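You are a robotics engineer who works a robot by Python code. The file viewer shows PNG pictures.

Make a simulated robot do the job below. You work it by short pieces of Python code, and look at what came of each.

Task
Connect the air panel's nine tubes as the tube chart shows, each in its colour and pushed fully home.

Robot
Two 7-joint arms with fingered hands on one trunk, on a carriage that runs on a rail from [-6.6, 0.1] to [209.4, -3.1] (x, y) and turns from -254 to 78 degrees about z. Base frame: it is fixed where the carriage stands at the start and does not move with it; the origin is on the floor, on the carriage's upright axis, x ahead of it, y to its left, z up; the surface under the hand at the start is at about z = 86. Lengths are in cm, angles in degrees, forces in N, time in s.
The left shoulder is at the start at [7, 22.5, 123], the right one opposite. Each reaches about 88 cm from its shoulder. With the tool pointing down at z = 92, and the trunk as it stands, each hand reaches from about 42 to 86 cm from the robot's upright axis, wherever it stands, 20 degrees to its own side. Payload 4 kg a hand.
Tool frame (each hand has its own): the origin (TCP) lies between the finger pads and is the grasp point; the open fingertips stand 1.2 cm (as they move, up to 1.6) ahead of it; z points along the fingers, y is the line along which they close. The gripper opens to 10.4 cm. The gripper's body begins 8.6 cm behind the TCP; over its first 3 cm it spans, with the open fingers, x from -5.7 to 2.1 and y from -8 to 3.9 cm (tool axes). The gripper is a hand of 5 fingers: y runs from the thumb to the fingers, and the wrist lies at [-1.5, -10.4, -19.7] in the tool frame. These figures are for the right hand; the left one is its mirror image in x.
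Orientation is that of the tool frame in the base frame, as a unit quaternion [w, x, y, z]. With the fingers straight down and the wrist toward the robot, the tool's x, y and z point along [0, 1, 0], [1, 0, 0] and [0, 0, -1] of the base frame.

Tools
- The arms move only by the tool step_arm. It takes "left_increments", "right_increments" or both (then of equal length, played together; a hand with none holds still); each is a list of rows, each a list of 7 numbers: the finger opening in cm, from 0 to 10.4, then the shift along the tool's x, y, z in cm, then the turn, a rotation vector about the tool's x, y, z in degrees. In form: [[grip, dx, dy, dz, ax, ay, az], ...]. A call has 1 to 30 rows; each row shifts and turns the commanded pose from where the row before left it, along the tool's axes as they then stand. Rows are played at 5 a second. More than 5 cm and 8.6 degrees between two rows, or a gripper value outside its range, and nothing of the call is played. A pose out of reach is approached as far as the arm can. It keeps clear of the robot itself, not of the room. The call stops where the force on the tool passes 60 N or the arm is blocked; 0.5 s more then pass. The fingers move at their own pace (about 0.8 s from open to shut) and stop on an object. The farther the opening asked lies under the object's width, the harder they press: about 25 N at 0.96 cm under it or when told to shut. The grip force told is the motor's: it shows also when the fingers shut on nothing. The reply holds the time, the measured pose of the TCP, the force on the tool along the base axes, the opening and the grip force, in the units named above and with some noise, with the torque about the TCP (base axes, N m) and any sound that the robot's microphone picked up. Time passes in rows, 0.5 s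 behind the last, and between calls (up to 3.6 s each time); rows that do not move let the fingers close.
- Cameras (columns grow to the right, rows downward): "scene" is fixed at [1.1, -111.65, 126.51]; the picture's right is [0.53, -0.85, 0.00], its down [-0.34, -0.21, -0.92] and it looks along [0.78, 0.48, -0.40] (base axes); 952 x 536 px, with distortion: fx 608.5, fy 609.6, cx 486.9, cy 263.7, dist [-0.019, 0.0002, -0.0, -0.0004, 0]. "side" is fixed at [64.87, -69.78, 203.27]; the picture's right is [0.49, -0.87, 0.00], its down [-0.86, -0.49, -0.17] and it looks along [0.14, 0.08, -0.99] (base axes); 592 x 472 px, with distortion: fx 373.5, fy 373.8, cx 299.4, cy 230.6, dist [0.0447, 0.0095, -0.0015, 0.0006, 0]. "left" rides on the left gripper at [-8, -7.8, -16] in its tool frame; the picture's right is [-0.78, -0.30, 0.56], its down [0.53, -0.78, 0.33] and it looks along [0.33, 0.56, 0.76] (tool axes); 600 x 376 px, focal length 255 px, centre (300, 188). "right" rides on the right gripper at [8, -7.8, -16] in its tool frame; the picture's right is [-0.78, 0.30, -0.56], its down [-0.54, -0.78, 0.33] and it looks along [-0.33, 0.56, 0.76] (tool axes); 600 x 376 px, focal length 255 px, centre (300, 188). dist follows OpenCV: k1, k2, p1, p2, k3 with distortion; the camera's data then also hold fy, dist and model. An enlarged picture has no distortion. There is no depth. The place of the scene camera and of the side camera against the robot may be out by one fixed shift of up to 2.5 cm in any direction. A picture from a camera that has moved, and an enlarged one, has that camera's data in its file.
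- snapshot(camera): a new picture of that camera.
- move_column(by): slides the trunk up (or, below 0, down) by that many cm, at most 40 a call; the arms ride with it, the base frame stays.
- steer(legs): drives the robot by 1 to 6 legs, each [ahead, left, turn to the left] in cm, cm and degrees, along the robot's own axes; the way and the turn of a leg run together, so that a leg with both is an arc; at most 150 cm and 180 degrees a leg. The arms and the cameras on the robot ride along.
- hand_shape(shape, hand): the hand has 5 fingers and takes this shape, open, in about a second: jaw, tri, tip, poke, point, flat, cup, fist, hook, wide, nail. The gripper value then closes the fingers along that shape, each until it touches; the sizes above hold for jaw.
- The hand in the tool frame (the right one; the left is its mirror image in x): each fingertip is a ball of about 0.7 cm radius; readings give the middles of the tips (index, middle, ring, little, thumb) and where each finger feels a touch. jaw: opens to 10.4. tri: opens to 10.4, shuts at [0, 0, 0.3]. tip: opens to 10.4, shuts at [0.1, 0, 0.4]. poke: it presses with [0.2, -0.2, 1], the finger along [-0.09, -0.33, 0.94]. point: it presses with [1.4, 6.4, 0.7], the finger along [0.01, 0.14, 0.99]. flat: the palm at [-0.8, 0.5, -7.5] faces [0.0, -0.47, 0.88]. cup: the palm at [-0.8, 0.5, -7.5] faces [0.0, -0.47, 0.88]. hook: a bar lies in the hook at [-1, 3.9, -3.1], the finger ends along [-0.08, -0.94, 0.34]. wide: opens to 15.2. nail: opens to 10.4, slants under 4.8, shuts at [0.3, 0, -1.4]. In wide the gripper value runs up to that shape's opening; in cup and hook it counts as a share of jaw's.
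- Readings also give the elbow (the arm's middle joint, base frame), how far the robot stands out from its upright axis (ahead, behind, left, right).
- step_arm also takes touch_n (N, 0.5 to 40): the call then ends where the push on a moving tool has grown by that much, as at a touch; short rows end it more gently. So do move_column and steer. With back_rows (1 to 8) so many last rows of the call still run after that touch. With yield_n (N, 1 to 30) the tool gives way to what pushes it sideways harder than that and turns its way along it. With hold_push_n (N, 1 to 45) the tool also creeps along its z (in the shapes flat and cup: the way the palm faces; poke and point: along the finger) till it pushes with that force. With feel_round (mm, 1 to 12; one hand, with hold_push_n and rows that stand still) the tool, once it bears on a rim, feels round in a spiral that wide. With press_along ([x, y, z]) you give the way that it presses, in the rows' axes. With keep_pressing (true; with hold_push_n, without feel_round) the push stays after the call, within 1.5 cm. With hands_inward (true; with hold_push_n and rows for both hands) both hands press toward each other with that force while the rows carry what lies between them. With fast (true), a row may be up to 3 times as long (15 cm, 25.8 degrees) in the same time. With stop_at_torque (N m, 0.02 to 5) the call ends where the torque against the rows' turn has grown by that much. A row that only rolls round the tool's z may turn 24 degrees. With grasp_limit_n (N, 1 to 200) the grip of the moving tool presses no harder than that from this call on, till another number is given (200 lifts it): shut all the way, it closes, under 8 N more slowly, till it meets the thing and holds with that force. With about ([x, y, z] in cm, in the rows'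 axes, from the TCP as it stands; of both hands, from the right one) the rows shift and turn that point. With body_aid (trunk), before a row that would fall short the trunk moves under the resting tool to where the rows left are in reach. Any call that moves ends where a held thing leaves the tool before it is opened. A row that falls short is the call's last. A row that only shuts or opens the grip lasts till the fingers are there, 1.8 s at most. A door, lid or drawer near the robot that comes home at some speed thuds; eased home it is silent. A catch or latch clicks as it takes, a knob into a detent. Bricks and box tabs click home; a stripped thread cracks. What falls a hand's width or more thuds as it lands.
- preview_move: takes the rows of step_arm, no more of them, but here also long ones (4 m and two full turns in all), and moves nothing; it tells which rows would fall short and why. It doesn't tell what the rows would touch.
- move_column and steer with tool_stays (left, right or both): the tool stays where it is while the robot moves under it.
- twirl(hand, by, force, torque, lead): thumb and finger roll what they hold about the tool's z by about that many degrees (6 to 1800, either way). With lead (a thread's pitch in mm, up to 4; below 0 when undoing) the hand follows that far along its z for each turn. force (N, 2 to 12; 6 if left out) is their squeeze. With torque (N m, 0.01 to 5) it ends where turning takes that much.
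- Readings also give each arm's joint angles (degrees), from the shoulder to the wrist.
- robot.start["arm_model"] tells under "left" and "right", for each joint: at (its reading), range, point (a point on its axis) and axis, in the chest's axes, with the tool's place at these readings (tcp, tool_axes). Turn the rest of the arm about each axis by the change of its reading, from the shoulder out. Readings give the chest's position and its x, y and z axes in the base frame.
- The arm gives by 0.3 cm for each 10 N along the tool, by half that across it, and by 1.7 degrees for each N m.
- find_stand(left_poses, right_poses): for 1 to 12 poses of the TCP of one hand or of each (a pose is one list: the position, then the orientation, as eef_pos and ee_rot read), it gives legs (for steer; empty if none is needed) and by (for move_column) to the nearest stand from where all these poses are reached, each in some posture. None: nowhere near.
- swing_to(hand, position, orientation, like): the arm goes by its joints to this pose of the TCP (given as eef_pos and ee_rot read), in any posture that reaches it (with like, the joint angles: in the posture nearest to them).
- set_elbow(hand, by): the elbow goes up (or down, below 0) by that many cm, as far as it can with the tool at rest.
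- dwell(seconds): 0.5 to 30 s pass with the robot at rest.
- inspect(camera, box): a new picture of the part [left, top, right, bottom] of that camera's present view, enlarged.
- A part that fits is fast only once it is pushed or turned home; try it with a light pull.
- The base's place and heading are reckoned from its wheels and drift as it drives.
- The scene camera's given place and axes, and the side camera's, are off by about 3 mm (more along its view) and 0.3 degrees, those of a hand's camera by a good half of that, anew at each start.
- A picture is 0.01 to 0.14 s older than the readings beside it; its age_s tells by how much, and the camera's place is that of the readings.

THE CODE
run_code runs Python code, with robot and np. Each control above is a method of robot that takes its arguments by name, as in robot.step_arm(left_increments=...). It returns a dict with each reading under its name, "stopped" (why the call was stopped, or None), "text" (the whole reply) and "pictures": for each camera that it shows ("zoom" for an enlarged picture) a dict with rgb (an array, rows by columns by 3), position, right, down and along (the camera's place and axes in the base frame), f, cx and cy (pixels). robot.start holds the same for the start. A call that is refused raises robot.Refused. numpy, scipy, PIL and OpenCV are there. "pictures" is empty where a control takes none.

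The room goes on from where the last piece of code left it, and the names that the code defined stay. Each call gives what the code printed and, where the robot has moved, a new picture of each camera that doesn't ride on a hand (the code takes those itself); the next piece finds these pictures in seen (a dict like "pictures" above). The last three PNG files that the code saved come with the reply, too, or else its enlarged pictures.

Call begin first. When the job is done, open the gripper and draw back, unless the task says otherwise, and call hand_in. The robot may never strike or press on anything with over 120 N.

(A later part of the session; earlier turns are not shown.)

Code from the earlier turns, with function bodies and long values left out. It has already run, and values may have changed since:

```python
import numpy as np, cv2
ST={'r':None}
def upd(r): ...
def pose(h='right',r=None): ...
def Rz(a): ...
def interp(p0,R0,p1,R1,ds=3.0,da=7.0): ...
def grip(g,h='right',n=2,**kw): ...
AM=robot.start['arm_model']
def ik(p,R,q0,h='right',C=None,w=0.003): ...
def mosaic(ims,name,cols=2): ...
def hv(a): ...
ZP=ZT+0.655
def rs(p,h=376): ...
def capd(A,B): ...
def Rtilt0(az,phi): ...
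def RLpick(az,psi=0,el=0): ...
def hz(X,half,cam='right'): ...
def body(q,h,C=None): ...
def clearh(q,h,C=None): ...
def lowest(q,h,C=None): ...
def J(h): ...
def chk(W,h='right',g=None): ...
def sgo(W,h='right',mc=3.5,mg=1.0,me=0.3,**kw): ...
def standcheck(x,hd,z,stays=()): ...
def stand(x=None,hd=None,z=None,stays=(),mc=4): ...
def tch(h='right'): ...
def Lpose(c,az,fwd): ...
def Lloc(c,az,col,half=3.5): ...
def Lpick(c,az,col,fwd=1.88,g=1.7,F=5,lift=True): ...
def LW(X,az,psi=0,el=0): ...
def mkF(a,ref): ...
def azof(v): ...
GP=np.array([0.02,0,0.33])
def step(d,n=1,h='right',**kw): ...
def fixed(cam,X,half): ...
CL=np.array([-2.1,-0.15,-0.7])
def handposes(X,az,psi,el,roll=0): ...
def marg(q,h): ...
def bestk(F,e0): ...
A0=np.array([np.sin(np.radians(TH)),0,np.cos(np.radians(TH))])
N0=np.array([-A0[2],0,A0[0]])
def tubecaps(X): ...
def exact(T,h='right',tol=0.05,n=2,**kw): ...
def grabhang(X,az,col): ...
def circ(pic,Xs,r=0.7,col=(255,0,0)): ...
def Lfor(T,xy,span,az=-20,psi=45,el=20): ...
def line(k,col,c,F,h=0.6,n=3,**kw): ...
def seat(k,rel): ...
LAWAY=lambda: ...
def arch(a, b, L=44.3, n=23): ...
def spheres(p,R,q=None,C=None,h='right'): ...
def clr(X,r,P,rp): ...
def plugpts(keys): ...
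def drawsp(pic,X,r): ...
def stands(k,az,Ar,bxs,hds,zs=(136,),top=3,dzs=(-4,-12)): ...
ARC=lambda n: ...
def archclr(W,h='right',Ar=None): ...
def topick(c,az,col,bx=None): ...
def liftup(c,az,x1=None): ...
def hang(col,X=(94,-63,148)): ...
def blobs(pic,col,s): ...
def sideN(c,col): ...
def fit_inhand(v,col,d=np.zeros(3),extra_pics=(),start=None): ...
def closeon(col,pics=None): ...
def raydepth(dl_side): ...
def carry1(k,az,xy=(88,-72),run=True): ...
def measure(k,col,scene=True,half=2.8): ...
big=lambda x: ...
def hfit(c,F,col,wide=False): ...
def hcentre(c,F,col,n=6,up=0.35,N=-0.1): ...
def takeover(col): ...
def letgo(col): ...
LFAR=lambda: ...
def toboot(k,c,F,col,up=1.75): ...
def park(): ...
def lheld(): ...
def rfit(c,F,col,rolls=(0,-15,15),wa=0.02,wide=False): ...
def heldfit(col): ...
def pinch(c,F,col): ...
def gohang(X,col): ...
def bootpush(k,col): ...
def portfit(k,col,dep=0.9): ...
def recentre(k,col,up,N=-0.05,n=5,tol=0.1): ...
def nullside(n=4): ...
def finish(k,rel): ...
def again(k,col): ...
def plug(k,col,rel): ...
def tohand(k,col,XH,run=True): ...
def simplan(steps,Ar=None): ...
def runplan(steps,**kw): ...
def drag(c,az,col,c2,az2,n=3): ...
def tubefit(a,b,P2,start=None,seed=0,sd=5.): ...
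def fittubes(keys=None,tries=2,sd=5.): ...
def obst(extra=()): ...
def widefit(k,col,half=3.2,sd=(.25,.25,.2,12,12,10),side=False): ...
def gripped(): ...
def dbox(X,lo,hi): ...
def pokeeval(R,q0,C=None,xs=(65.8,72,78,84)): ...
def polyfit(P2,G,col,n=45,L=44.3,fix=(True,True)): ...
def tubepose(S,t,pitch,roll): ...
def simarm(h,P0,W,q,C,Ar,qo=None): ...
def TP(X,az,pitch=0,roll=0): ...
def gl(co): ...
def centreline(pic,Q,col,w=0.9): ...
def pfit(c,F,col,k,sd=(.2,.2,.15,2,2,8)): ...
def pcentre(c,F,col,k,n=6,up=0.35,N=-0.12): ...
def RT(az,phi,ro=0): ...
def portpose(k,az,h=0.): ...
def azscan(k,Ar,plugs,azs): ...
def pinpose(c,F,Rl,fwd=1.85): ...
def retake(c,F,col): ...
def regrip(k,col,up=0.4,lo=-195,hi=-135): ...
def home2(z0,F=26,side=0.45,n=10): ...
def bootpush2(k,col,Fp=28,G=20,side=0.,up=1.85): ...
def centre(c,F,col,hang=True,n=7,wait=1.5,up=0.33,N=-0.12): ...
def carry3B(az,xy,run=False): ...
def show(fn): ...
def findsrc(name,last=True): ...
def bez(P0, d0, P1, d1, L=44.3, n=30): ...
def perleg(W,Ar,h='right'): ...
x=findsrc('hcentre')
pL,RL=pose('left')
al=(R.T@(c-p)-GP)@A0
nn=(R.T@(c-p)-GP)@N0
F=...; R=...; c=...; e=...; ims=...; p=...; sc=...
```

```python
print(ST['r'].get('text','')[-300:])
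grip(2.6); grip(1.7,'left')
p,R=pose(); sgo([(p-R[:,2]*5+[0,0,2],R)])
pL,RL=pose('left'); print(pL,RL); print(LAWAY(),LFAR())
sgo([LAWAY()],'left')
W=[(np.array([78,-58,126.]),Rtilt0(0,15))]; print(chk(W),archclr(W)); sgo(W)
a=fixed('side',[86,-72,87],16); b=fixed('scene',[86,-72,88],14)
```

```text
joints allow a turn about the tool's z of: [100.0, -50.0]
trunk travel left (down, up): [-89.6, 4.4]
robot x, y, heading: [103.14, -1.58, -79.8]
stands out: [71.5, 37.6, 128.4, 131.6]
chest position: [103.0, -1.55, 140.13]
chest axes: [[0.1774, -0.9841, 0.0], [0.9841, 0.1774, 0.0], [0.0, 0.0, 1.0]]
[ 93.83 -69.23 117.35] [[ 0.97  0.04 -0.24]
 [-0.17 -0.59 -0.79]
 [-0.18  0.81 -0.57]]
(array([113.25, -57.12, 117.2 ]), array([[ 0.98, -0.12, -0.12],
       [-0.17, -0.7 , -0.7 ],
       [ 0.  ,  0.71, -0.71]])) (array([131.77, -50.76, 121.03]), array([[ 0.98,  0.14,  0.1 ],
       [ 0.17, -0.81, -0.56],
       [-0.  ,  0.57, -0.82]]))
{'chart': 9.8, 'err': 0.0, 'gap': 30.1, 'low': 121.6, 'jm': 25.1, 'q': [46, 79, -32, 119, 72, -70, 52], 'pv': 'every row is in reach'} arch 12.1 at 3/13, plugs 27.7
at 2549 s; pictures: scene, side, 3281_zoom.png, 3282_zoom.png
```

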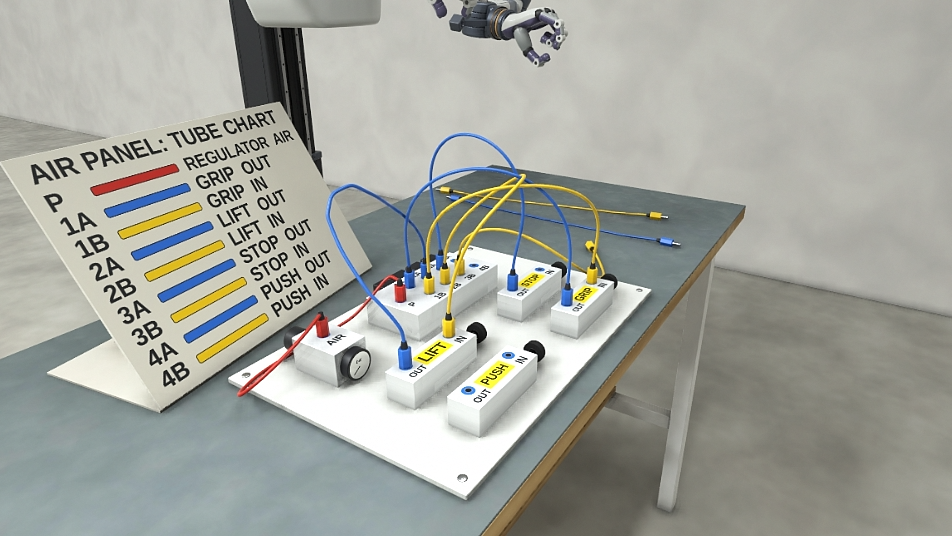

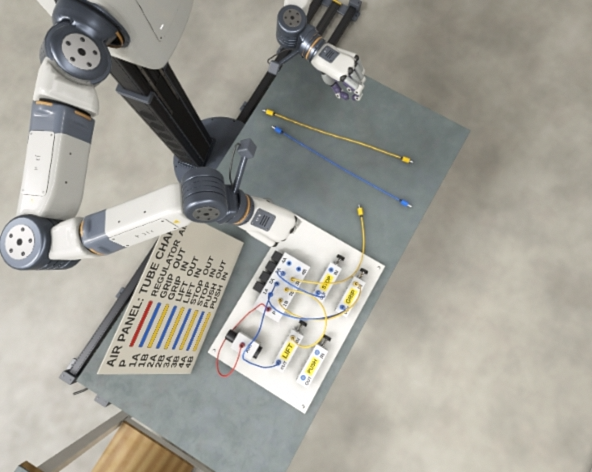

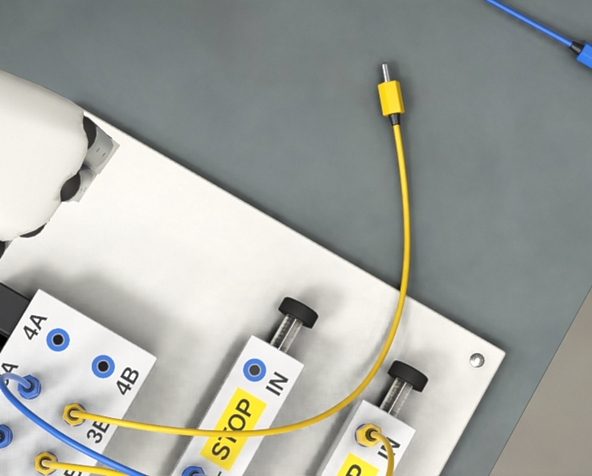

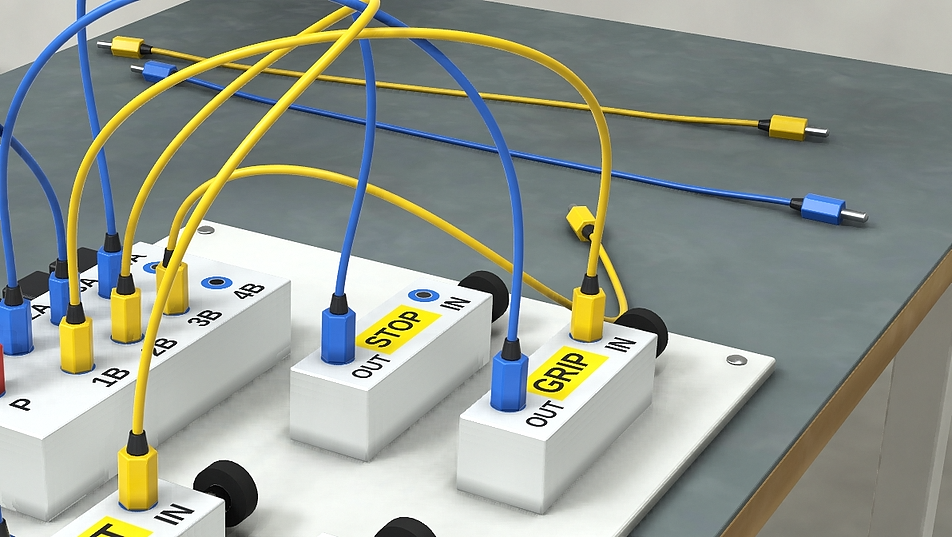

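```python
for n in ['Lloc','Lpick','Lpose','RLpick','LW','lheld','park','stand','look','fixed']:
    x=findsrc(n); print(x[1] if x else n+' none')
```

```text
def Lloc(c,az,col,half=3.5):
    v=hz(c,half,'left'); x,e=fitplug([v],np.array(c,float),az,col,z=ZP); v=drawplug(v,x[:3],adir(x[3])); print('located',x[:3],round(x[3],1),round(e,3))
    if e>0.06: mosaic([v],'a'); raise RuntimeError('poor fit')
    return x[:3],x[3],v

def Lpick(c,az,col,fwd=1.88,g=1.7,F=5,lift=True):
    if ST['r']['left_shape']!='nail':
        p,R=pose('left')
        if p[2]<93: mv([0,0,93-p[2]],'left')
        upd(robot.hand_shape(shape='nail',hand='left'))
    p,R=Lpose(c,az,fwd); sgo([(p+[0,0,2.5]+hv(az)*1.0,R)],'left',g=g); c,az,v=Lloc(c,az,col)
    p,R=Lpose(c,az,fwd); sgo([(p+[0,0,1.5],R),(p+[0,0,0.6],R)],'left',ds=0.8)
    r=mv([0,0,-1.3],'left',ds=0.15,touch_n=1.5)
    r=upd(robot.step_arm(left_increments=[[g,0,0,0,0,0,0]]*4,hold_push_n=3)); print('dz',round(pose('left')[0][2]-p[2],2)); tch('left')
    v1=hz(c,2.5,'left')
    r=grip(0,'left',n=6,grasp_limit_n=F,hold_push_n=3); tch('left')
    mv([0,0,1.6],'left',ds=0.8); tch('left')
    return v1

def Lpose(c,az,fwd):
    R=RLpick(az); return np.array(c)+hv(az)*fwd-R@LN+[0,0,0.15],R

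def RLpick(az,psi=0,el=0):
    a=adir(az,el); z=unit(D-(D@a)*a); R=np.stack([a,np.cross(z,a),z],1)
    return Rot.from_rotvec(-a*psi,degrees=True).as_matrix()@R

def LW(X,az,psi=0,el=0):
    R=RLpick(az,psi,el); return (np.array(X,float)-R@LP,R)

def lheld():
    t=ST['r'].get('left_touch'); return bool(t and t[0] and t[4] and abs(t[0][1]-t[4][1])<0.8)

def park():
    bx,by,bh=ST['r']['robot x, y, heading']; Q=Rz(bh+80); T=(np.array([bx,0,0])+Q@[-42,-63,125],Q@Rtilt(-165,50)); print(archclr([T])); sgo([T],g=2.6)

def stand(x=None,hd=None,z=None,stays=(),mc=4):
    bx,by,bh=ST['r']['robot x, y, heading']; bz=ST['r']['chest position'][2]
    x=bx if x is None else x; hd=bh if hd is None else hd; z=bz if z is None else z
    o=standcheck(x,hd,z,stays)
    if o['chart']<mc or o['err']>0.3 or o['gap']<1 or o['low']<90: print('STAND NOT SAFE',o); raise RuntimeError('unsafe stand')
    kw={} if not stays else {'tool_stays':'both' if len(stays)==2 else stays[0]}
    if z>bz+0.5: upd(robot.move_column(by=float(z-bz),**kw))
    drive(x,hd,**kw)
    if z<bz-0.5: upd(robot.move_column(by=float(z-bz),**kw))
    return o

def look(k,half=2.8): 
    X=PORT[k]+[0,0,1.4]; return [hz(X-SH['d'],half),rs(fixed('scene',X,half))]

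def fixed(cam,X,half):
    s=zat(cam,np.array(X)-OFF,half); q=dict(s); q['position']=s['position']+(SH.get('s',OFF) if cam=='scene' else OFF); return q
at 2549 s; pictures: none, as the robot has not moved
```

```python
def ray2z(pic,u,v,z):
    d=np.array(pic['along'])+(u-pic['cx'])/pic['f']*np.array(pic['right'])+(v-pic['cy'])/pic['f']*np.array(pic['down']); o=np.array(pic['position'])
    return o+d*(z-o[2])/d[2]
c=ray2z(a,390,98,ZP); t=ray2z(a,385,66,ZP); print(c,t,azof(t-c), ray2z(b,580,219,ZP))
for px in [(398,130),(406,200),(405,270),(395,320)]: print(ray2z(a,*px,86.3))
az=azof(t-c)
x=findsrc('stands'); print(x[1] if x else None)
x=findsrc('standcheck'); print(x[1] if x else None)
x=findsrc('chk'); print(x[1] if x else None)
x=findsrc('rgrasp'); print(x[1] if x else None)
```

```text
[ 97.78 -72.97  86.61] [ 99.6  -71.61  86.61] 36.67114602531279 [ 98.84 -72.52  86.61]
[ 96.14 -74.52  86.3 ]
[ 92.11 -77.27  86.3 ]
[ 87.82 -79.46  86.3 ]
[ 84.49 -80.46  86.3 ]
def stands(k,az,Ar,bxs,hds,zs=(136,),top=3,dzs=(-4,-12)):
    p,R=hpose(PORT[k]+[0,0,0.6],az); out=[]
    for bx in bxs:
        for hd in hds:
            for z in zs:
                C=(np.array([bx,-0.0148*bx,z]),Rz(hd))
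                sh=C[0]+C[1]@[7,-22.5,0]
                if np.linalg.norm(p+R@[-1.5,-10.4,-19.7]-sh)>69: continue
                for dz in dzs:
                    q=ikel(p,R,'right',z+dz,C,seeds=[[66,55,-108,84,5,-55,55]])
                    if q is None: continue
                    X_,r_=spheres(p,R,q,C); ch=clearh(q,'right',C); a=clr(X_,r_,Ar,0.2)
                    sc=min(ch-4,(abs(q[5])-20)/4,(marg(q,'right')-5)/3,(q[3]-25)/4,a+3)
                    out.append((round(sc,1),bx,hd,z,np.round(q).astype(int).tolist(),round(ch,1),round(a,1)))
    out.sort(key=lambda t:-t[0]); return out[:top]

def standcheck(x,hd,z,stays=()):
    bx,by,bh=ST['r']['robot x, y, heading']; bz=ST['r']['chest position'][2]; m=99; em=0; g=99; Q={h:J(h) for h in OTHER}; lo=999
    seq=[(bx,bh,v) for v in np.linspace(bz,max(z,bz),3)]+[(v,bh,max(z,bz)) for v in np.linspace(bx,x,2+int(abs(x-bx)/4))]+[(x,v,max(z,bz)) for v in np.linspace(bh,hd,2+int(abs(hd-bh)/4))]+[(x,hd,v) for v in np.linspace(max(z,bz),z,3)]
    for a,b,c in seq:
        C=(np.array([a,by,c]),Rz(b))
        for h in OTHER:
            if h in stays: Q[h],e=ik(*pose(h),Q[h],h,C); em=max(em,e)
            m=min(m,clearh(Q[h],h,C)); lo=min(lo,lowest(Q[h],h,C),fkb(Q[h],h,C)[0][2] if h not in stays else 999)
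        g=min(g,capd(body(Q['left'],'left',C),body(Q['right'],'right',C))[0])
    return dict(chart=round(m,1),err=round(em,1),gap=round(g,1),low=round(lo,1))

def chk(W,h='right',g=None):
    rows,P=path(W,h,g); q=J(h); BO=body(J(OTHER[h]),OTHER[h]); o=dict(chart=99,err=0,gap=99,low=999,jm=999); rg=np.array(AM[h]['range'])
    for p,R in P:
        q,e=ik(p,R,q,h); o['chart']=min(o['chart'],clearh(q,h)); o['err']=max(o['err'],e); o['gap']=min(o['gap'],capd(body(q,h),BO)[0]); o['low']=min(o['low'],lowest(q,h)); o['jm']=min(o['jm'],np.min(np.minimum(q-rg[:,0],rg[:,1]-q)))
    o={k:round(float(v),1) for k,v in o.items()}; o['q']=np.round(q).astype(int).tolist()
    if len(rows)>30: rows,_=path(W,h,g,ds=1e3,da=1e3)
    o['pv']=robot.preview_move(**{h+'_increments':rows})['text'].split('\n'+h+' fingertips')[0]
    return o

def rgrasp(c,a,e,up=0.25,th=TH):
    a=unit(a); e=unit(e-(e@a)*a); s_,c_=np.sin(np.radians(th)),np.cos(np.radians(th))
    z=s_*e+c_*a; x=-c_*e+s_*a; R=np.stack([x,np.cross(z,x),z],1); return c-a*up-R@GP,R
at 2549 s; pictures: none, as the robot has not moved
```

```python
c=np.array([98.0,-72.9,ZP]); az=36.7
W=[(np.array([104,-64,108.]),RLpick(10,25)),(np.array([100,-70,100.]),RLpick(30,5)),(c+hv(az)*2.5+[0,0,7.],RLpick(az))]
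print(chk(W+[Lpose(c,az,1.88)],'left'),archclr(W+[Lpose(c,az,1.88)],'left'))
def lsim(W,bx,hd,z,q=None):
    C=(np.array([bx,-0.0148*bx,z]),Rz(hd)); q=J('left') if q is None else q; p0,R0=W[0]; m=dict(jm=99,err=0,chart=99,arch=99); Ar=obst()
    for _ in range(3): q,e=ik(p0,R0,q,'left',C)
    for w in W[1:]:
        for p_,R_ in interp(p0,R0,w[0],w[1],2,5):
            q,e=ik(p_,R_,q,'left',C); X_,r_=spheres(p_,R_,q,C,'left')
            m=dict(jm=min(m['jm'],marg(q,'left')),err=max(m['err'],e),chart=min(m['chart'],clearh(q,'left',C)),arch=min(m['arch'],clr(X_,r_,Ar,0.2)))
        p0,R0=w
    return {k:round(float(v),1) for k,v in m.items()},np.round(q).astype(int).tolist()
for bx in (103,95,85,75):
    for z in (140,128):
        print(bx,z,lsim(W+[Lpose(c,az,1.88)],bx,-80,z))
```

```text
{'chart': 29.3, 'err': 7.0, 'gap': 13.7, 'low': 93.2, 'jm': 3.0, 'q': [54, -20, -90, 21, 19, -45, 99], 'pv': "left hand would fall short: row 10, 11, 12, 13, 14, 15, 16 (row 10: the arm would meet the robot's body; short by 1.8 cm and 5.0 degrees; no clear posture reaches the last pose from here; with body_aid the robot looks for a place from which the rows are in reach)"} arch 10.7 at 22/29, plugs 16.0
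103 140 ({'jm': 3.0, 'err': 6.9, 'chart': 29.7, 'arch': 10.7}, [54, -20, -90, 21, 19, -46, 99])
103 128 ({'jm': 3.0, 'err': 3.5, 'chart': 29.7, 'arch': 10.7}, [65, -20, -90, 30, 30, -62, 93])
95 140 ({'jm': 3.0, 'err': 4.3, 'chart': 29.1, 'arch': 10.7}, [55, -20, -90, 12, 24, -43, 92])
95 128 ({'jm': 3.0, 'err': 0.7, 'chart': 28.6, 'arch': 10.7}, [66, -20, -90, 20, 35, -62, 85])
85 140 ({'jm': 4.9, 'err': 2.4, 'chart': 27.5, 'arch': 10.7}, [56, -16, -81, 7, 22, -40, 83])
85 128 ({'jm': 18.6, 'err': 0.0, 'chart': 28.4, 'arch': 10.7}, [63, -4, -78, 36, 26, -66, 80])
75 140 ({'jm': 4.9, 'err': 1.5, 'chart': 24.0, 'arch': 10.7}, [57, -8, -83, 7, 31, -36, 74])
75 128 ({'jm': 31.4, 'err': 0.0, 'chart': 28.0, 'arch': 10.7}, [65, 8, -82, 44, 32, -62, 77])
at 2549 s; pictures: scene, side
```

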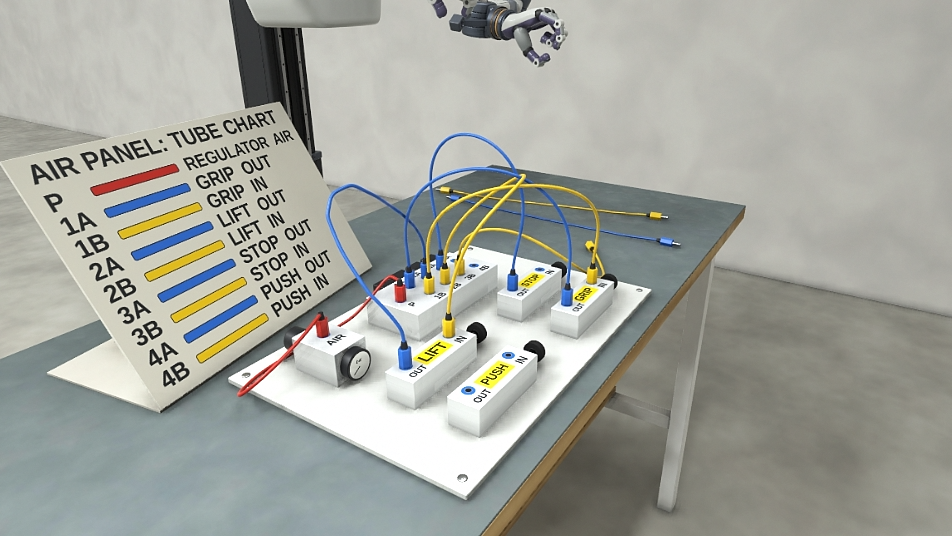

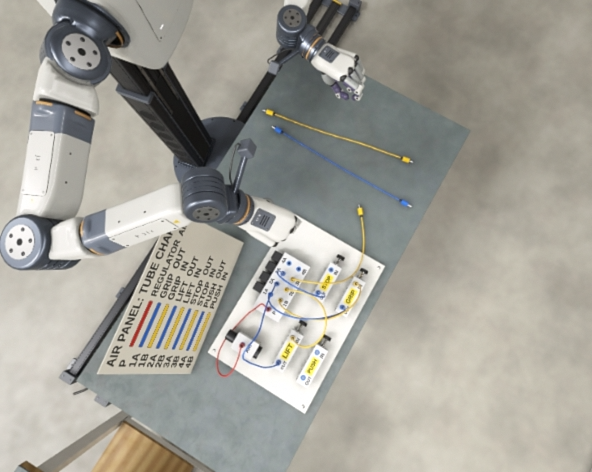

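```python
qL0=np.array([64,-2,-92,75,-32,-60,110.]); qR0=np.array([69,42,-45,70,75,-92,63.])
def hocheck(XH,az,psi,el,bx,hd,z):
    C=(np.array([bx,-0.0148*bx,z]),Rz(hd)); (pl,Rl),(pr,Rr)=handposes(XH,az,psi,el)
    qL=qL0.copy(); qR=qR0.copy()
    for _ in range(3): qL,eL=ik(pl,Rl,qL,'left',C); qR,eR=ik(pr,Rr,qR,'right',C)
    X_,r_=spheres(pr,Rr,qR,C)
    return dict(eL=round(eL,1),eR=round(eR,1),mL=round(marg(qL,'left')),mR=round(marg(qR,'right')),ch=round(clearh(qR,'right',C),1),gap=round(capd(body(qL,'left',C),body(qR,'right',C))[0],1),arch=round(clr(X_,r_,obst(),0.2),1),lowL=round(lowest(qL,'left',C),1),lowR=round(lowest(qR,'right',C),1)),np.round(qL).astype(int).tolist(),np.round(qR).astype(int).tolist()
print(AM['right']['range'])
for XH in ([101,-67,97.],[100,-67,103.]):
  for az_ in (-10,5):
    for bx,hd,z in ((103,-80,128),(103,-80,134),(95,-75,130),(110,-80,128)):
        print(XH,az_,bx,hd,z,*hocheck(np.array(XH),az_,55,-10,bx,hd,z))
```

```text
[[-66.0, 170.0], [-23.0, 147.0], [-147.0, 147.0], [2.0, 144.0], [-164.0, 164.0], [-115.0, 115.0], [-172.0, 172.0]]
[101, -67, 97.0] -10 103 -80 128 {'eL': np.float64(0.0), 'eR': np.float64(0.0), 'mL': 33, 'mR': 37, 'ch': np.float64(0.4), 'gap': np.float64(5.1), 'arch': 8.5, 'lowL': np.float64(93.3), 'lowR': np.float64(101.8)} [58, 10, -97, 77, -44, -57, 123] [56, 32, -52, 77, 64, -78, 76]
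[101, -67, 97.0] -10 103 -80 134 {'eL': np.float64(0.0), 'eR': np.float64(0.0), 'mL': 29, 'mR': 43, 'ch': np.float64(2.8), 'gap': np.float64(5.1), 'arch': 9.4, 'lowL': np.float64(93.3), 'lowR': np.float64(101.8)} [54, 6, -102, 66, -51, -57, 133] [52, 30, -53, 72, 62, -72, 72]
[101, -67, 97.0] -10 95 -75 130 {'eL': np.float64(0.0), 'eR': np.float64(0.0), 'mL': 36, 'mR': 39, 'ch': np.float64(0.9), 'gap': np.float64(5.1), 'arch': 7.2, 'lowL': np.float64(93.3), 'lowR': np.float64(101.8)} [58, 13, -99, 74, -51, -50, 132] [55, 29, -53, 76, 59, -76, 82]
[101, -67, 97.0] -10 110 -80 128 {'eL': np.float64(0.0), 'eR': np.float64(0.0), 'mL': 22, 'mR': 37, 'ch': np.float64(1.7), 'gap': np.float64(5.1), 'arch': 9.5, 'lowL': np.float64(93.3), 'lowR': np.float64(101.8)} [57, -1, -98, 69, -43, -59, 121] [54, 40, -49, 79, 68, -78, 70]
[101, -67, 97.0] 5 103 -80 128 {'eL': np.float64(0.0), 'eR': np.float64(0.0), 'mL': 26, 'mR': 35, 'ch': np.float64(2.3), 'gap': np.float64(5.1), 'arch': 7.8, 'lowL': np.float64(93.3), 'lowR': np.float64(101.8)} [54, 3, -95, 74, -40, -74, 116] [59, 29, -52, 68, 70, -80, 56]
[101, -67, 97.0] 5 103 -80 134 {'eL': np.float64(0.0), 'eR': np.float64(0.0), 'mL': 22, 'mR': 41, 'ch': np.float64(4.8), 'gap': np.float64(5.1), 'arch': 8.8, 'lowL': np.float64(93.3), 'lowR': np.float64(101.8)} [51, -1, -98, 62, -44, -71, 125] [55, 27, -53, 63, 69, -74, 52]
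[101, -67, 97.0] 5 95 -75 130 {'eL': np.float64(0.0), 'eR': np.float64(0.0), 'mL': 30, 'mR': 38, 'ch': np.float64(2.0), 'gap': np.float64(5.1), 'arch': 6.5, 'lowL': np.float64(93.3), 'lowR': np.float64(101.8)} [55, 7, -97, 74, -43, -67, 122] [58, 26, -53, 67, 67, -77, 62]
[101, -67, 97.0] 5 110 -80 128 {'eL': np.float64(0.0), 'eR': np.float64(0.0), 'mL': 14, 'mR': 34, 'ch': np.float64(4.1), 'gap': np.float64(5.1), 'arch': 8.8, 'lowL': np.float64(93.3), 'lowR': np.float64(101.8)} [54, -9, -96, 63, -39, -74, 116] [57, 37, -49, 70, 74, -81, 50]
[100, -67, 103.0] -10 103 -80 128 {'eL': np.float64(0.0), 'eR': np.float64(0.0), 'mL': 34, 'mR': 31, 'ch': np.float64(1.5), 'gap': np.float64(5.1), 'arch': 10.1, 'lowL': np.float64(99.3), 'lowR': np.float64(107.8)} [62, 11, -94, 85, -36, -59, 114] [61, 34, -50, 80, 67, -84, 77]
[100, -67, 103.0] -10 103 -80 134 {'eL': np.float64(0.0), 'eR': np.float64(0.0), 'mL': 31, 'mR': 37, 'ch': np.float64(4.1), 'gap': np.float64(5.1), 'arch': 11.4, 'lowL': np.float64(99.3), 'lowR': np.float64(107.8)} [58, 8, -97, 76, -44, -58, 123] [56, 33, -51, 77, 65, -78, 75]
[100, -67, 103.0] -10 95 -75 130 {'eL': np.float64(0.0), 'eR': np.float64(0.0), 'mL': 38, 'mR': 33, 'ch': np.float64(2.4), 'gap': np.float64(5.1), 'arch': 9.0, 'lowL': np.float64(99.3), 'lowR': np.float64(107.8)} [61, 15, -95, 83, -42, -51, 121] [59, 31, -51, 80, 63, -82, 84]
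[100, -67, 103.0] -10 110 -80 128 {'eL': np.float64(0.0), 'eR': np.float64(0.0), 'mL': 23, 'mR': 31, 'ch': np.float64(2.7), 'gap': np.float64(5.1), 'arch': 11.3, 'lowL': np.float64(99.3), 'lowR': np.float64(107.8)} [61, 0, -94, 76, -36, -61, 113] [58, 42, -47, 82, 71, -84, 71]
[100, -67, 103.0] 5 103 -80 128 {'eL': np.float64(0.0), 'eR': np.float64(0.0), 'mL': 26, 'mR': 29, 'ch': np.float64(3.2), 'gap': np.float64(5.1), 'arch': 9.5, 'lowL': np.float64(99.3), 'lowR': np.float64(107.8)} [59, 3, -92, 81, -35, -76, 109] [64, 31, -50, 71, 73, -86, 58]
[100, -67, 103.0] 5 103 -80 134 {'eL': np.float64(0.0), 'eR': np.float64(0.0), 'mL': 24, 'mR': 35, 'ch': np.float64(5.7), 'gap': np.float64(5.1), 'arch': 10.8, 'lowL': np.float64(99.3), 'lowR': np.float64(107.8)} [54, 1, -95, 72, -40, -74, 116] [59, 30, -52, 68, 71, -80, 55]
[100, -67, 103.0] 5 95 -75 130 {'eL': np.float64(0.0), 'eR': np.float64(0.0), 'mL': 32, 'mR': 32, 'ch': np.float64(3.4), 'gap': np.float64(5.1), 'arch': 8.5, 'lowL': np.float64(99.3), 'lowR': np.float64(107.8)} [58, 9, -93, 82, -37, -69, 113] [62, 29, -52, 72, 69, -83, 65]
[100, -67, 103.0] 5 110 -80 128 {'eL': np.float64(0.0), 'eR': np.float64(0.0), 'mL': 15, 'mR': 28, 'ch': np.float64(4.6), 'gap': np.float64(5.1), 'arch': 10.6, 'lowL': np.float64(99.3), 'lowR': np.float64(107.8)} [58, -8, -92, 70, -35, -77, 109] [62, 38, -48, 73, 76, -87, 52]
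at 2549 s; pictures: none, as the robot has not moved
```

```python
W=[(np.array([78,-60,139.]),Rtilt0(0,15))]; print(chk(W)); sgo(W)
sgo([(np.array([122,-60,120.]),RLpick(10,25))],'left',g=1.7)
print(standcheck(80,-80,130)); stand(80,-80,130)
c=np.array([98.0,-72.9,ZP]); az=36.7
W=[(np.array([99,-68,101.]),RLpick(30,5)),(c+hv(az)*2.5+[0,0,7.],RLpick(az))]
print(chk(W+[Lpose(c,az,1.88)],'left'),archclr(W+[Lpose(c,az,1.88)],'left'))
sgo(W,'left',g=1.7); c,az,v=Lloc(c,az,'y'); mosaic([v],'a')
```

```text
{'chart': 17.8, 'err': 0.0, 'gap': 31.4, 'low': 129.9, 'jm': 20.6, 'q': [71, 66, -33, 107, 76, -94, 46], 'pv': 'every row is in reach'}
{'chart': np.float64(8.7), 'err': 0, 'gap': np.float64(33.0), 'low': np.float64(109.8)}
{'chart': 25.1, 'err': 0.0, 'gap': 32.3, 'low': 91.3, 'jm': 22.9, 'q': [62, 0, -78, 35, 26, -61, 78], 'pv': 'every row is in reach'} arch 10.4 at 12/21, plugs 16.0
located [ 97.26 -73.6   86.61] 37.9 0.019
at 2558 s; pictures: scene, side, a.png
```

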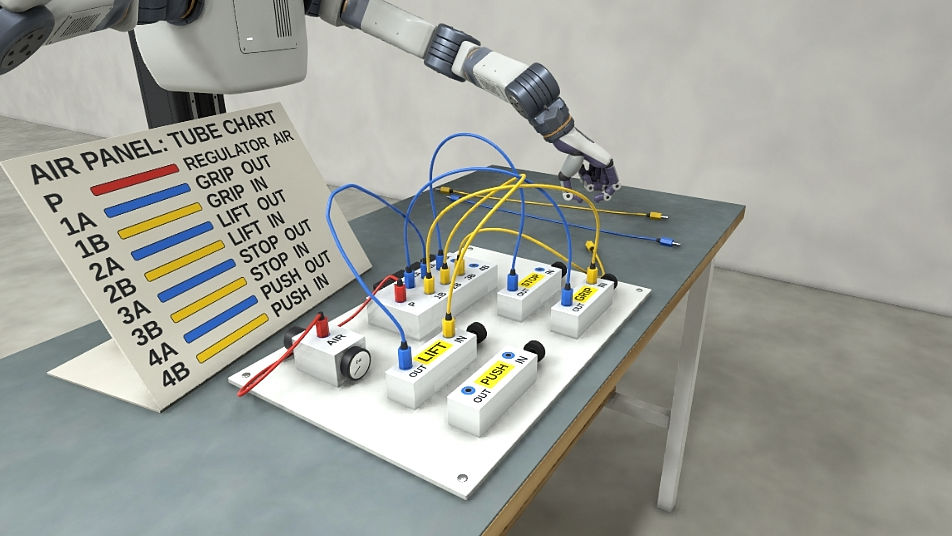

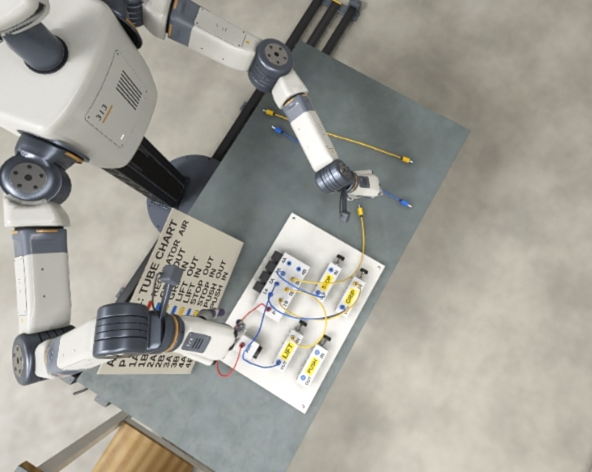

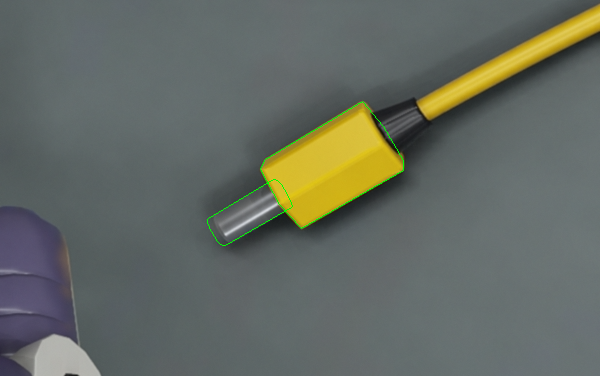

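```python
v1=Lpick(c,az,'y'); print(lheld())
pL,RL=pose('left'); mosaic([v1,hz(pL+RL@CL,2.8,'left'),fixed('scene',pL+RL@CL,4)],'a')
```

```text
miss 0.32 0.5
located [ 97.4  -73.43  86.61] 37.8 0.021
STOPPED: stopped in row 6 (left hand): the force on the tool changed by as much as was asked; the commanded pose now lies on the row's line, as far along as the tool got
dz 0.03
   l touch [[-0.59, 1.56, -0.69], [-0.07, -1.42, -0.74]]  tips [-0.34, 1.56, -1.36] [-0.36, -1.55, -1.51] w 1.74 0.0 F [-0.2, 0.05, 2.17]
   l touch [[-0.46, 0.53, -1.13], [-0.25, -0.54, -1.39]]  tips [-0.45, 0.55, -1.39] [-0.21, -1.11, -1.51] w 0.32 4.9 F [0.77, -0.51, 3.09]
   l touch [[-0.28, 0.14, -1.29], [-0.34, -0.49, -1.37]]  tips [-0.45, 0.55, -1.39] [-0.21, -1.11, -1.51] w 0.25 4.7 F [-0.5, -0.3, -0.7]
True
at 2566 s; pictures: scene, side, a.png
```

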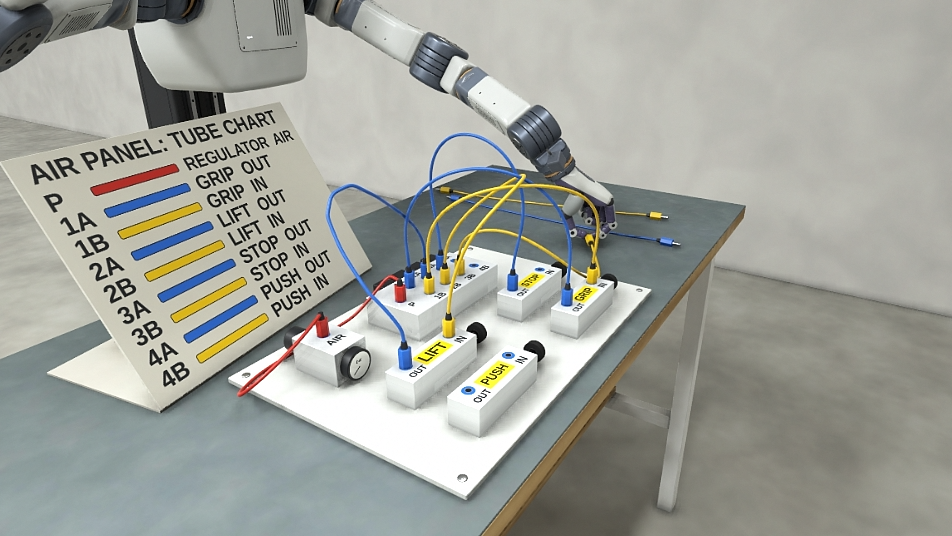

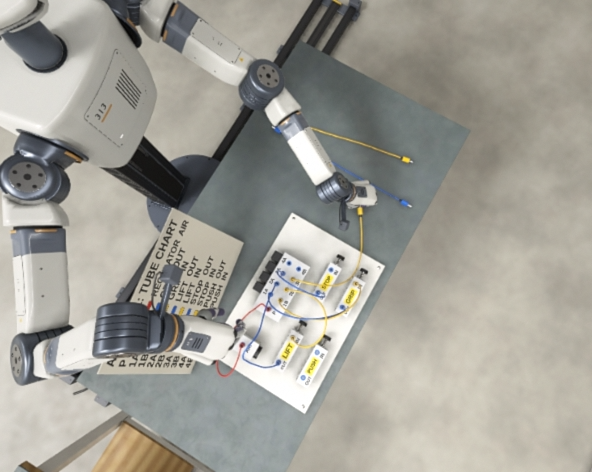

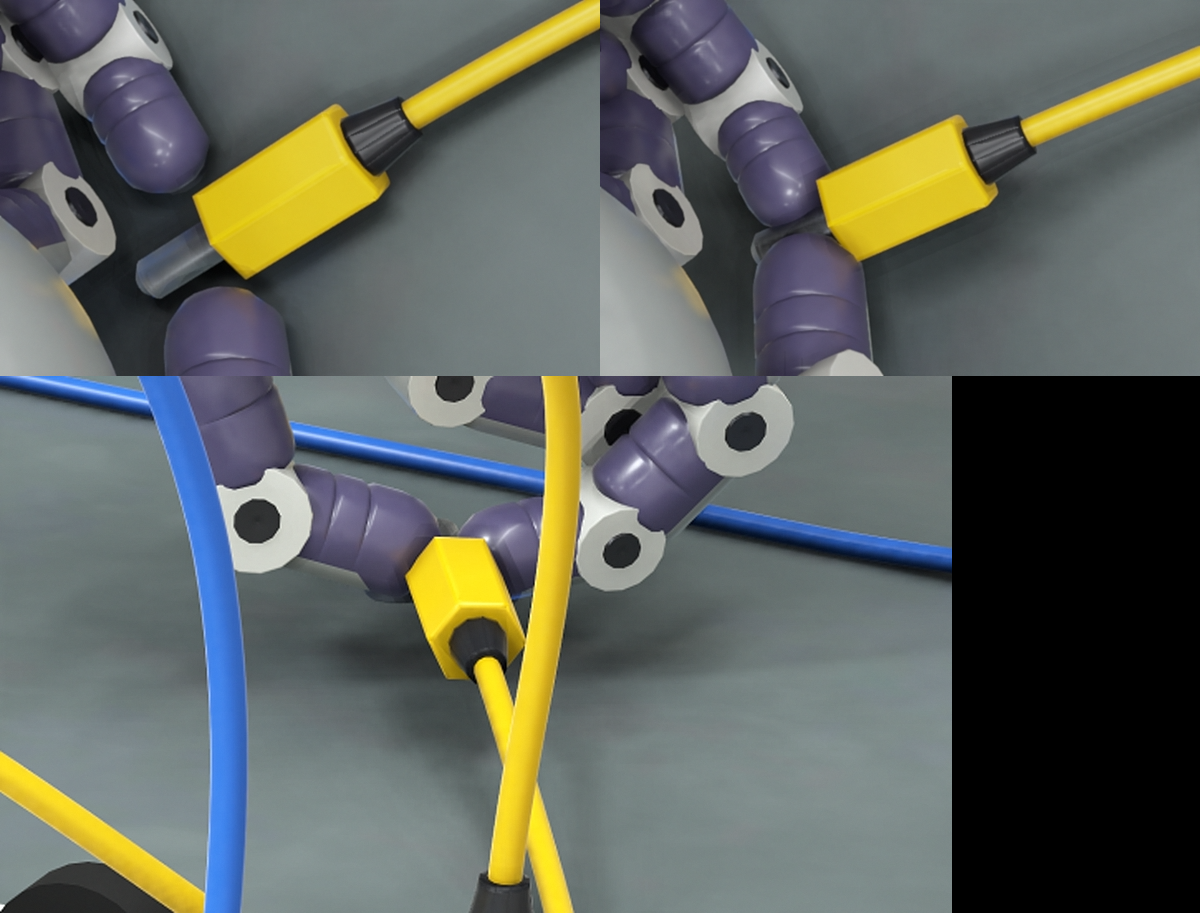

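```python
grip(0,'left',grasp_limit_n=10); grip(0,'left',grasp_limit_n=15); tch('left')
XH=np.array([103,-68,96.5]); (pl,Rl),(pr,Rr)=handposes(XH,8,50,0)
print(hocheck(XH,8,50,0,103,-80,138))
W=[LW([100.5,-71,93],30,8,5),LW([103,-69,96],18,30,3),(pl,Rl)]
print(chk(W,'left')); sgo(W,'left',ds=1.0,da=3); tch('left')
print(standcheck(103,-80,138,('left',))); stand(103,-80,138,stays=('left',)); tch('left')
pL,RL=pose('left'); mosaic([hz(pL+RL@CL,2.8,'left'),rs(fixed('scene',[88,-70,94],14)),fixed('side',[88,-70,94],18)],'a')
```

```text
l touch [[-0.33, -0.05, -1.15], [-0.38, -0.51, -1.18]]  tips [-0.42, 0.52, -1.4] [-0.29, -0.85, -1.54] w 0.0 15.4 F [-0.27, 0.14, 0.11]
({'eL': np.float64(0.0), 'eR': np.float64(0.0), 'mL': 20, 'mR': 35, 'ch': np.float64(10.5), 'gap': np.float64(5.1), 'arch': 8.4, 'lowL': np.float64(95.3), 'lowR': np.float64(99.9)}, [50, -3, -99, 54, -40, -68, 117], [56, 16, -47, 37, 77, -71, 31])
{'chart': 23.8, 'err': 0.0, 'gap': 33.0, 'low': 95.0, 'jm': 28.1, 'q': [56, 33, -92, 84, -39, -57, 114], 'pv': 'every row is in reach'}
   l touch [[-0.27, -0.03, -1.06], [-0.33, -0.42, -1.11]]  tips [-0.42, 0.4, -1.47] [-0.37, -0.81, -1.46] w 0.0 14.8 F [0.4, 0.1, -0.4]
{'chart': np.float64(8.7), 'err': np.float64(0.0), 'gap': np.float64(32.6), 'low': np.float64(95.4)}
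   l touch [[-0.13, 0.02, -1.0], [-0.44, -0.47, -1.06]]  tips [-0.45, 0.53, -1.42] [-0.29, -0.88, -1.49] w 0.0 14.6 F [-1.1, 0.4, -0.6]
at 2580 s; pictures: scene, side, a.png
```

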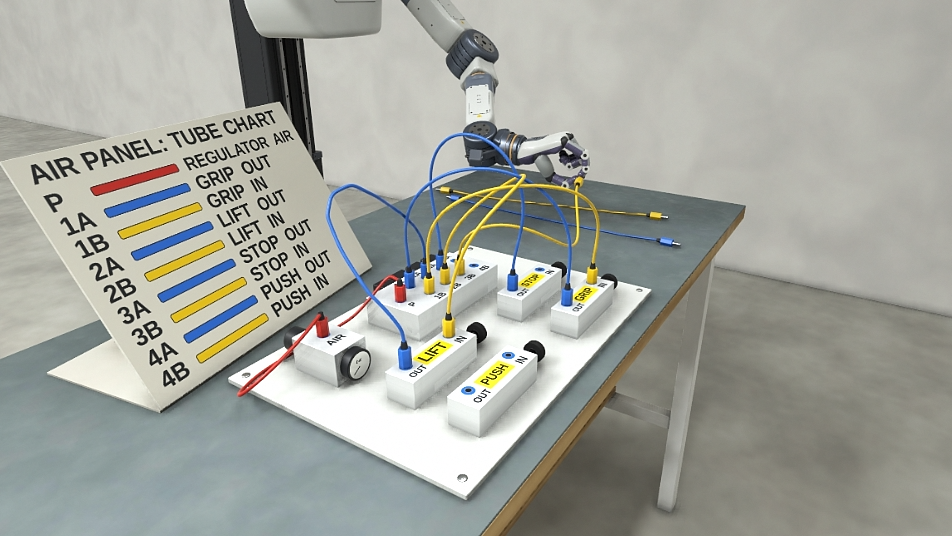

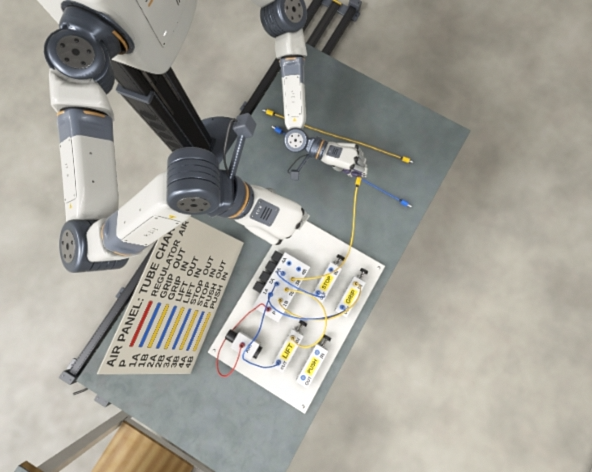

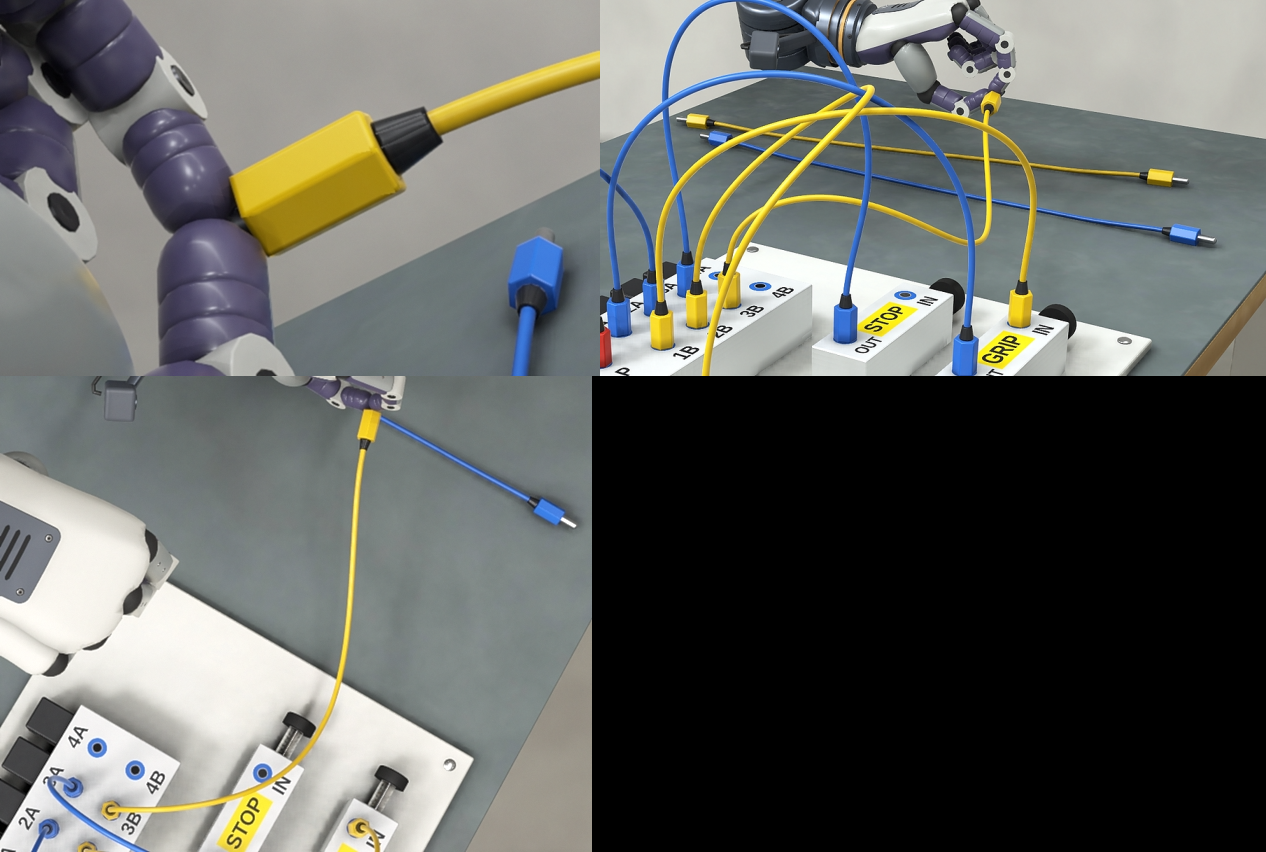

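```python
for XH in ([103,-68,97.],[102,-66,98.]):
  for az_,el_ in ((20,10),(26,12)):
    for bx,hd,z in ((103,-80,138),(103,-80,130),(100,-80,126)):
        o=hocheck(np.array(XH),az_,55,el_,bx,hd,z); print(XH,az_,el_,bx,hd,z,{k:float(v) for k,v in o[0].items()},o[1],o[2])
```

```text
[103, -68, 97.0] 20 10 103 -80 138 {'eL': 0.0, 'eR': 0.4, 'mL': 9.0, 'mR': 5.0, 'ch': 16.5, 'gap': 4.9, 'arch': 7.3, 'lowL': 94.6, 'lowR': 99.1} [48, -14, -100, 41, -39, -79, 109] [64, 7, -38, 7, 84, -75, -2]
[103, -68, 97.0] 20 10 103 -80 130 {'eL': 0.0, 'eR': 0.0, 'mL': 16.0, 'mR': 34.0, 'ch': 7.6, 'gap': 5.1, 'arch': 5.3, 'lowL': 94.6, 'lowR': 98.9} [55, -7, -97, 62, -34, -86, 98] [61, 17, -41, 36, 85, -81, 18]
[103, -68, 97.0] 20 10 100 -80 126 {'eL': 0.0, 'eR': 0.0, 'mL': 23.0, 'mR': 33.0, 'ch': 3.9, 'gap': 5.1, 'arch': 4.4, 'lowL': 94.6, 'lowR': 98.9} [59, 0, -95, 73, -31, -88, 93] [63, 16, -42, 40, 84, -82, 25]
[103, -68, 97.0] 26 12 103 -80 138 {'eL': 0.0, 'eR': 1.6, 'mL': 3.0, 'mR': 5.0, 'ch': 16.6, 'gap': 4.0, 'arch': 7.5, 'lowL': 94.7, 'lowR': 99.3} [47, -20, -99, 32, -37, -81, 108] [65, 7, -43, 7, 88, -76, -6]
[103, -68, 97.0] 26 12 103 -80 130 {'eL': 0.0, 'eR': 0.0, 'mL': 12.0, 'mR': 12.0, 'ch': 11.9, 'gap': 5.1, 'arch': 6.8, 'lowL': 94.7, 'lowR': 98.6} [54, -11, -96, 56, -33, -90, 95] [68, 10, -39, 14, 84, -85, 2]
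[103, -68, 97.0] 26 12 100 -80 126 {'eL': 0.0, 'eR': 0.0, 'mL': 19.0, 'mR': 23.0, 'ch': 6.9, 'gap': 5.1, 'arch': 5.4, 'lowL': 94.7, 'lowR': 98.6} [58, -4, -94, 68, -31, -93, 91] [68, 11, -40, 25, 85, -87, 12]
[102, -66, 98.0] 20 10 103 -80 138 {'eL': 0.0, 'eR': 0.0, 'mL': 11.0, 'mR': 31.0, 'ch': 10.0, 'gap': 5.1, 'arch': 5.7, 'lowL': 95.6, 'lowR': 99.9} [48, -12, -100, 49, -39, -83, 106] [55, 17, -41, 33, 85, -77, 12]
[102, -66, 98.0] 20 10 103 -80 130 {'eL': 0.0, 'eR': 0.0, 'mL': 17.0, 'mR': 33.0, 'ch': 4.3, 'gap': 5.1, 'arch': 4.3, 'lowL': 95.6, 'lowR': 99.9} [55, -6, -97, 67, -34, -90, 95] [56, 23, -41, 49, 86, -82, 24]
[102, -66, 98.0] 20 10 100 -80 126 {'eL': 0.0, 'eR': 0.0, 'mL': 23.0, 'mR': 32.0, 'ch': 1.6, 'gap': 5.1, 'arch': 3.4, 'lowL': 95.6, 'lowR': 99.9} [59, 0, -95, 78, -32, -92, 91] [59, 21, -42, 52, 86, -83, 31]
[102, -66, 98.0] 26 12 103 -80 138 {'eL': 0.0, 'eR': 0.2, 'mL': 6.0, 'mR': 5.0, 'ch': 16.4, 'gap': 5.0, 'arch': 6.7, 'lowL': 95.7, 'lowR': 99.7} [47, -17, -99, 41, -37, -86, 104] [65, 8, -38, 7, 84, -81, -6]
[102, -66, 98.0] 26 12 103 -80 130 {'eL': 0.0, 'eR': 0.0, 'mL': 13.0, 'mR': 29.0, 'ch': 7.0, 'gap': 5.1, 'arch': 4.7, 'lowL': 95.7, 'lowR': 99.6} [54, -10, -96, 61, -33, -94, 93] [60, 18, -40, 38, 87, -86, 14]
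[102, -66, 98.0] 26 12 100 -80 126 {'eL': 0.0, 'eR': 0.0, 'mL': 18.0, 'mR': 28.0, 'ch': 3.5, 'gap': 5.1, 'arch': 3.8, 'lowL': 95.7, 'lowR': 99.6} [58, -4, -95, 73, -31, -97, 89] [62, 17, -41, 42, 87, -87, 21]
at 2580 s; pictures: none, as the robot has not moved
```

```python
stand(103,-80,132,stays=('left',))
XH=np.array([102.5,-67.5,97.5]); (pl,Rl),(pr,Rr)=handposes(XH,20,55,10)
sgo([(pl,Rl)],'left',ds=1.0,da=2); tch('left')
W=[(np.array([86,-64,122.]),Rtilt0(5,25)),(pr-Rr[:,2]*9+[2,2,7],Rr),(pr-Rr[:,2]*6+[0,0,1],Rr)]
print(chk(W),archclr(W))
sgo(W,g=2.6); upd(robot.dwell(seconds=1))
pL,RL=pose('left'); c,F,sc,ims=hfit(pL+RL@np.array([-2.2,-0.1,-0.75]),mkF(RL@[0.98,0,-0.17],-RL[:,1]),'y',True); e=bestk(F,-RL[:,1])
print('in left',RL.T@(c-pL),'a',RL.T@F[:,2],'e',RL.T@e,sc); mosaic(ims+[fixed('side',c-F[:,2]*5,9),rs(fixed('scene',c-F[:,2]*4,8))],'a')
```

```text
l touch [[-0.26, -0.02, -0.96], [-0.43, -0.57, -1.1]]  tips [-0.45, 0.53, -1.42] [-0.29, -0.88, -1.49] w 0.0 14.8 F [0.3, 0.4, -0.5]
{'chart': 4.3, 'err': 0.3, 'gap': 9.6, 'low': 103.6, 'jm': 5.0, 'q': [74, 11, -42, 7, 86, -84, 2], 'pv': 'right hand would fall short: row 15 (row 15: joint 4 at its end (1 is at the shoulder); short by 1.7 cm and 0.0 degrees; the last pose is in reach with the trunk moved by -5.0 cm; with body_aid the robot looks for a place from which the rows are in reach)'} arch 6.5 at 29/29, plugs 16.3
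NOT SAFE right {'chart': 4.3, 'err': 0.3, 'gap': 9.6, 'low': 103.6, 'jm': 5.0, 'q': [74, 11, -42, 7, 86, -84, 2], 'pv': 'right hand would fall short: row 15 (row 15: joint 4 at its end (1 is at the shoulder); short by 1.7 cm and 0.0 degrees; the last pose is in reach with the trunk moved by -5.0 cm; with body_aid the robot looks for a place from which the rows are in reach)'}
Traceback (most recent call last):
  File "code321", line 6, in <module>
    sgo(W,g=2.6); upd(robot.dwell(seconds=1))
    ~~~^^^^^^^^^
RuntimeError: unsafe path
at 2584 s; pictures: scene, side
```

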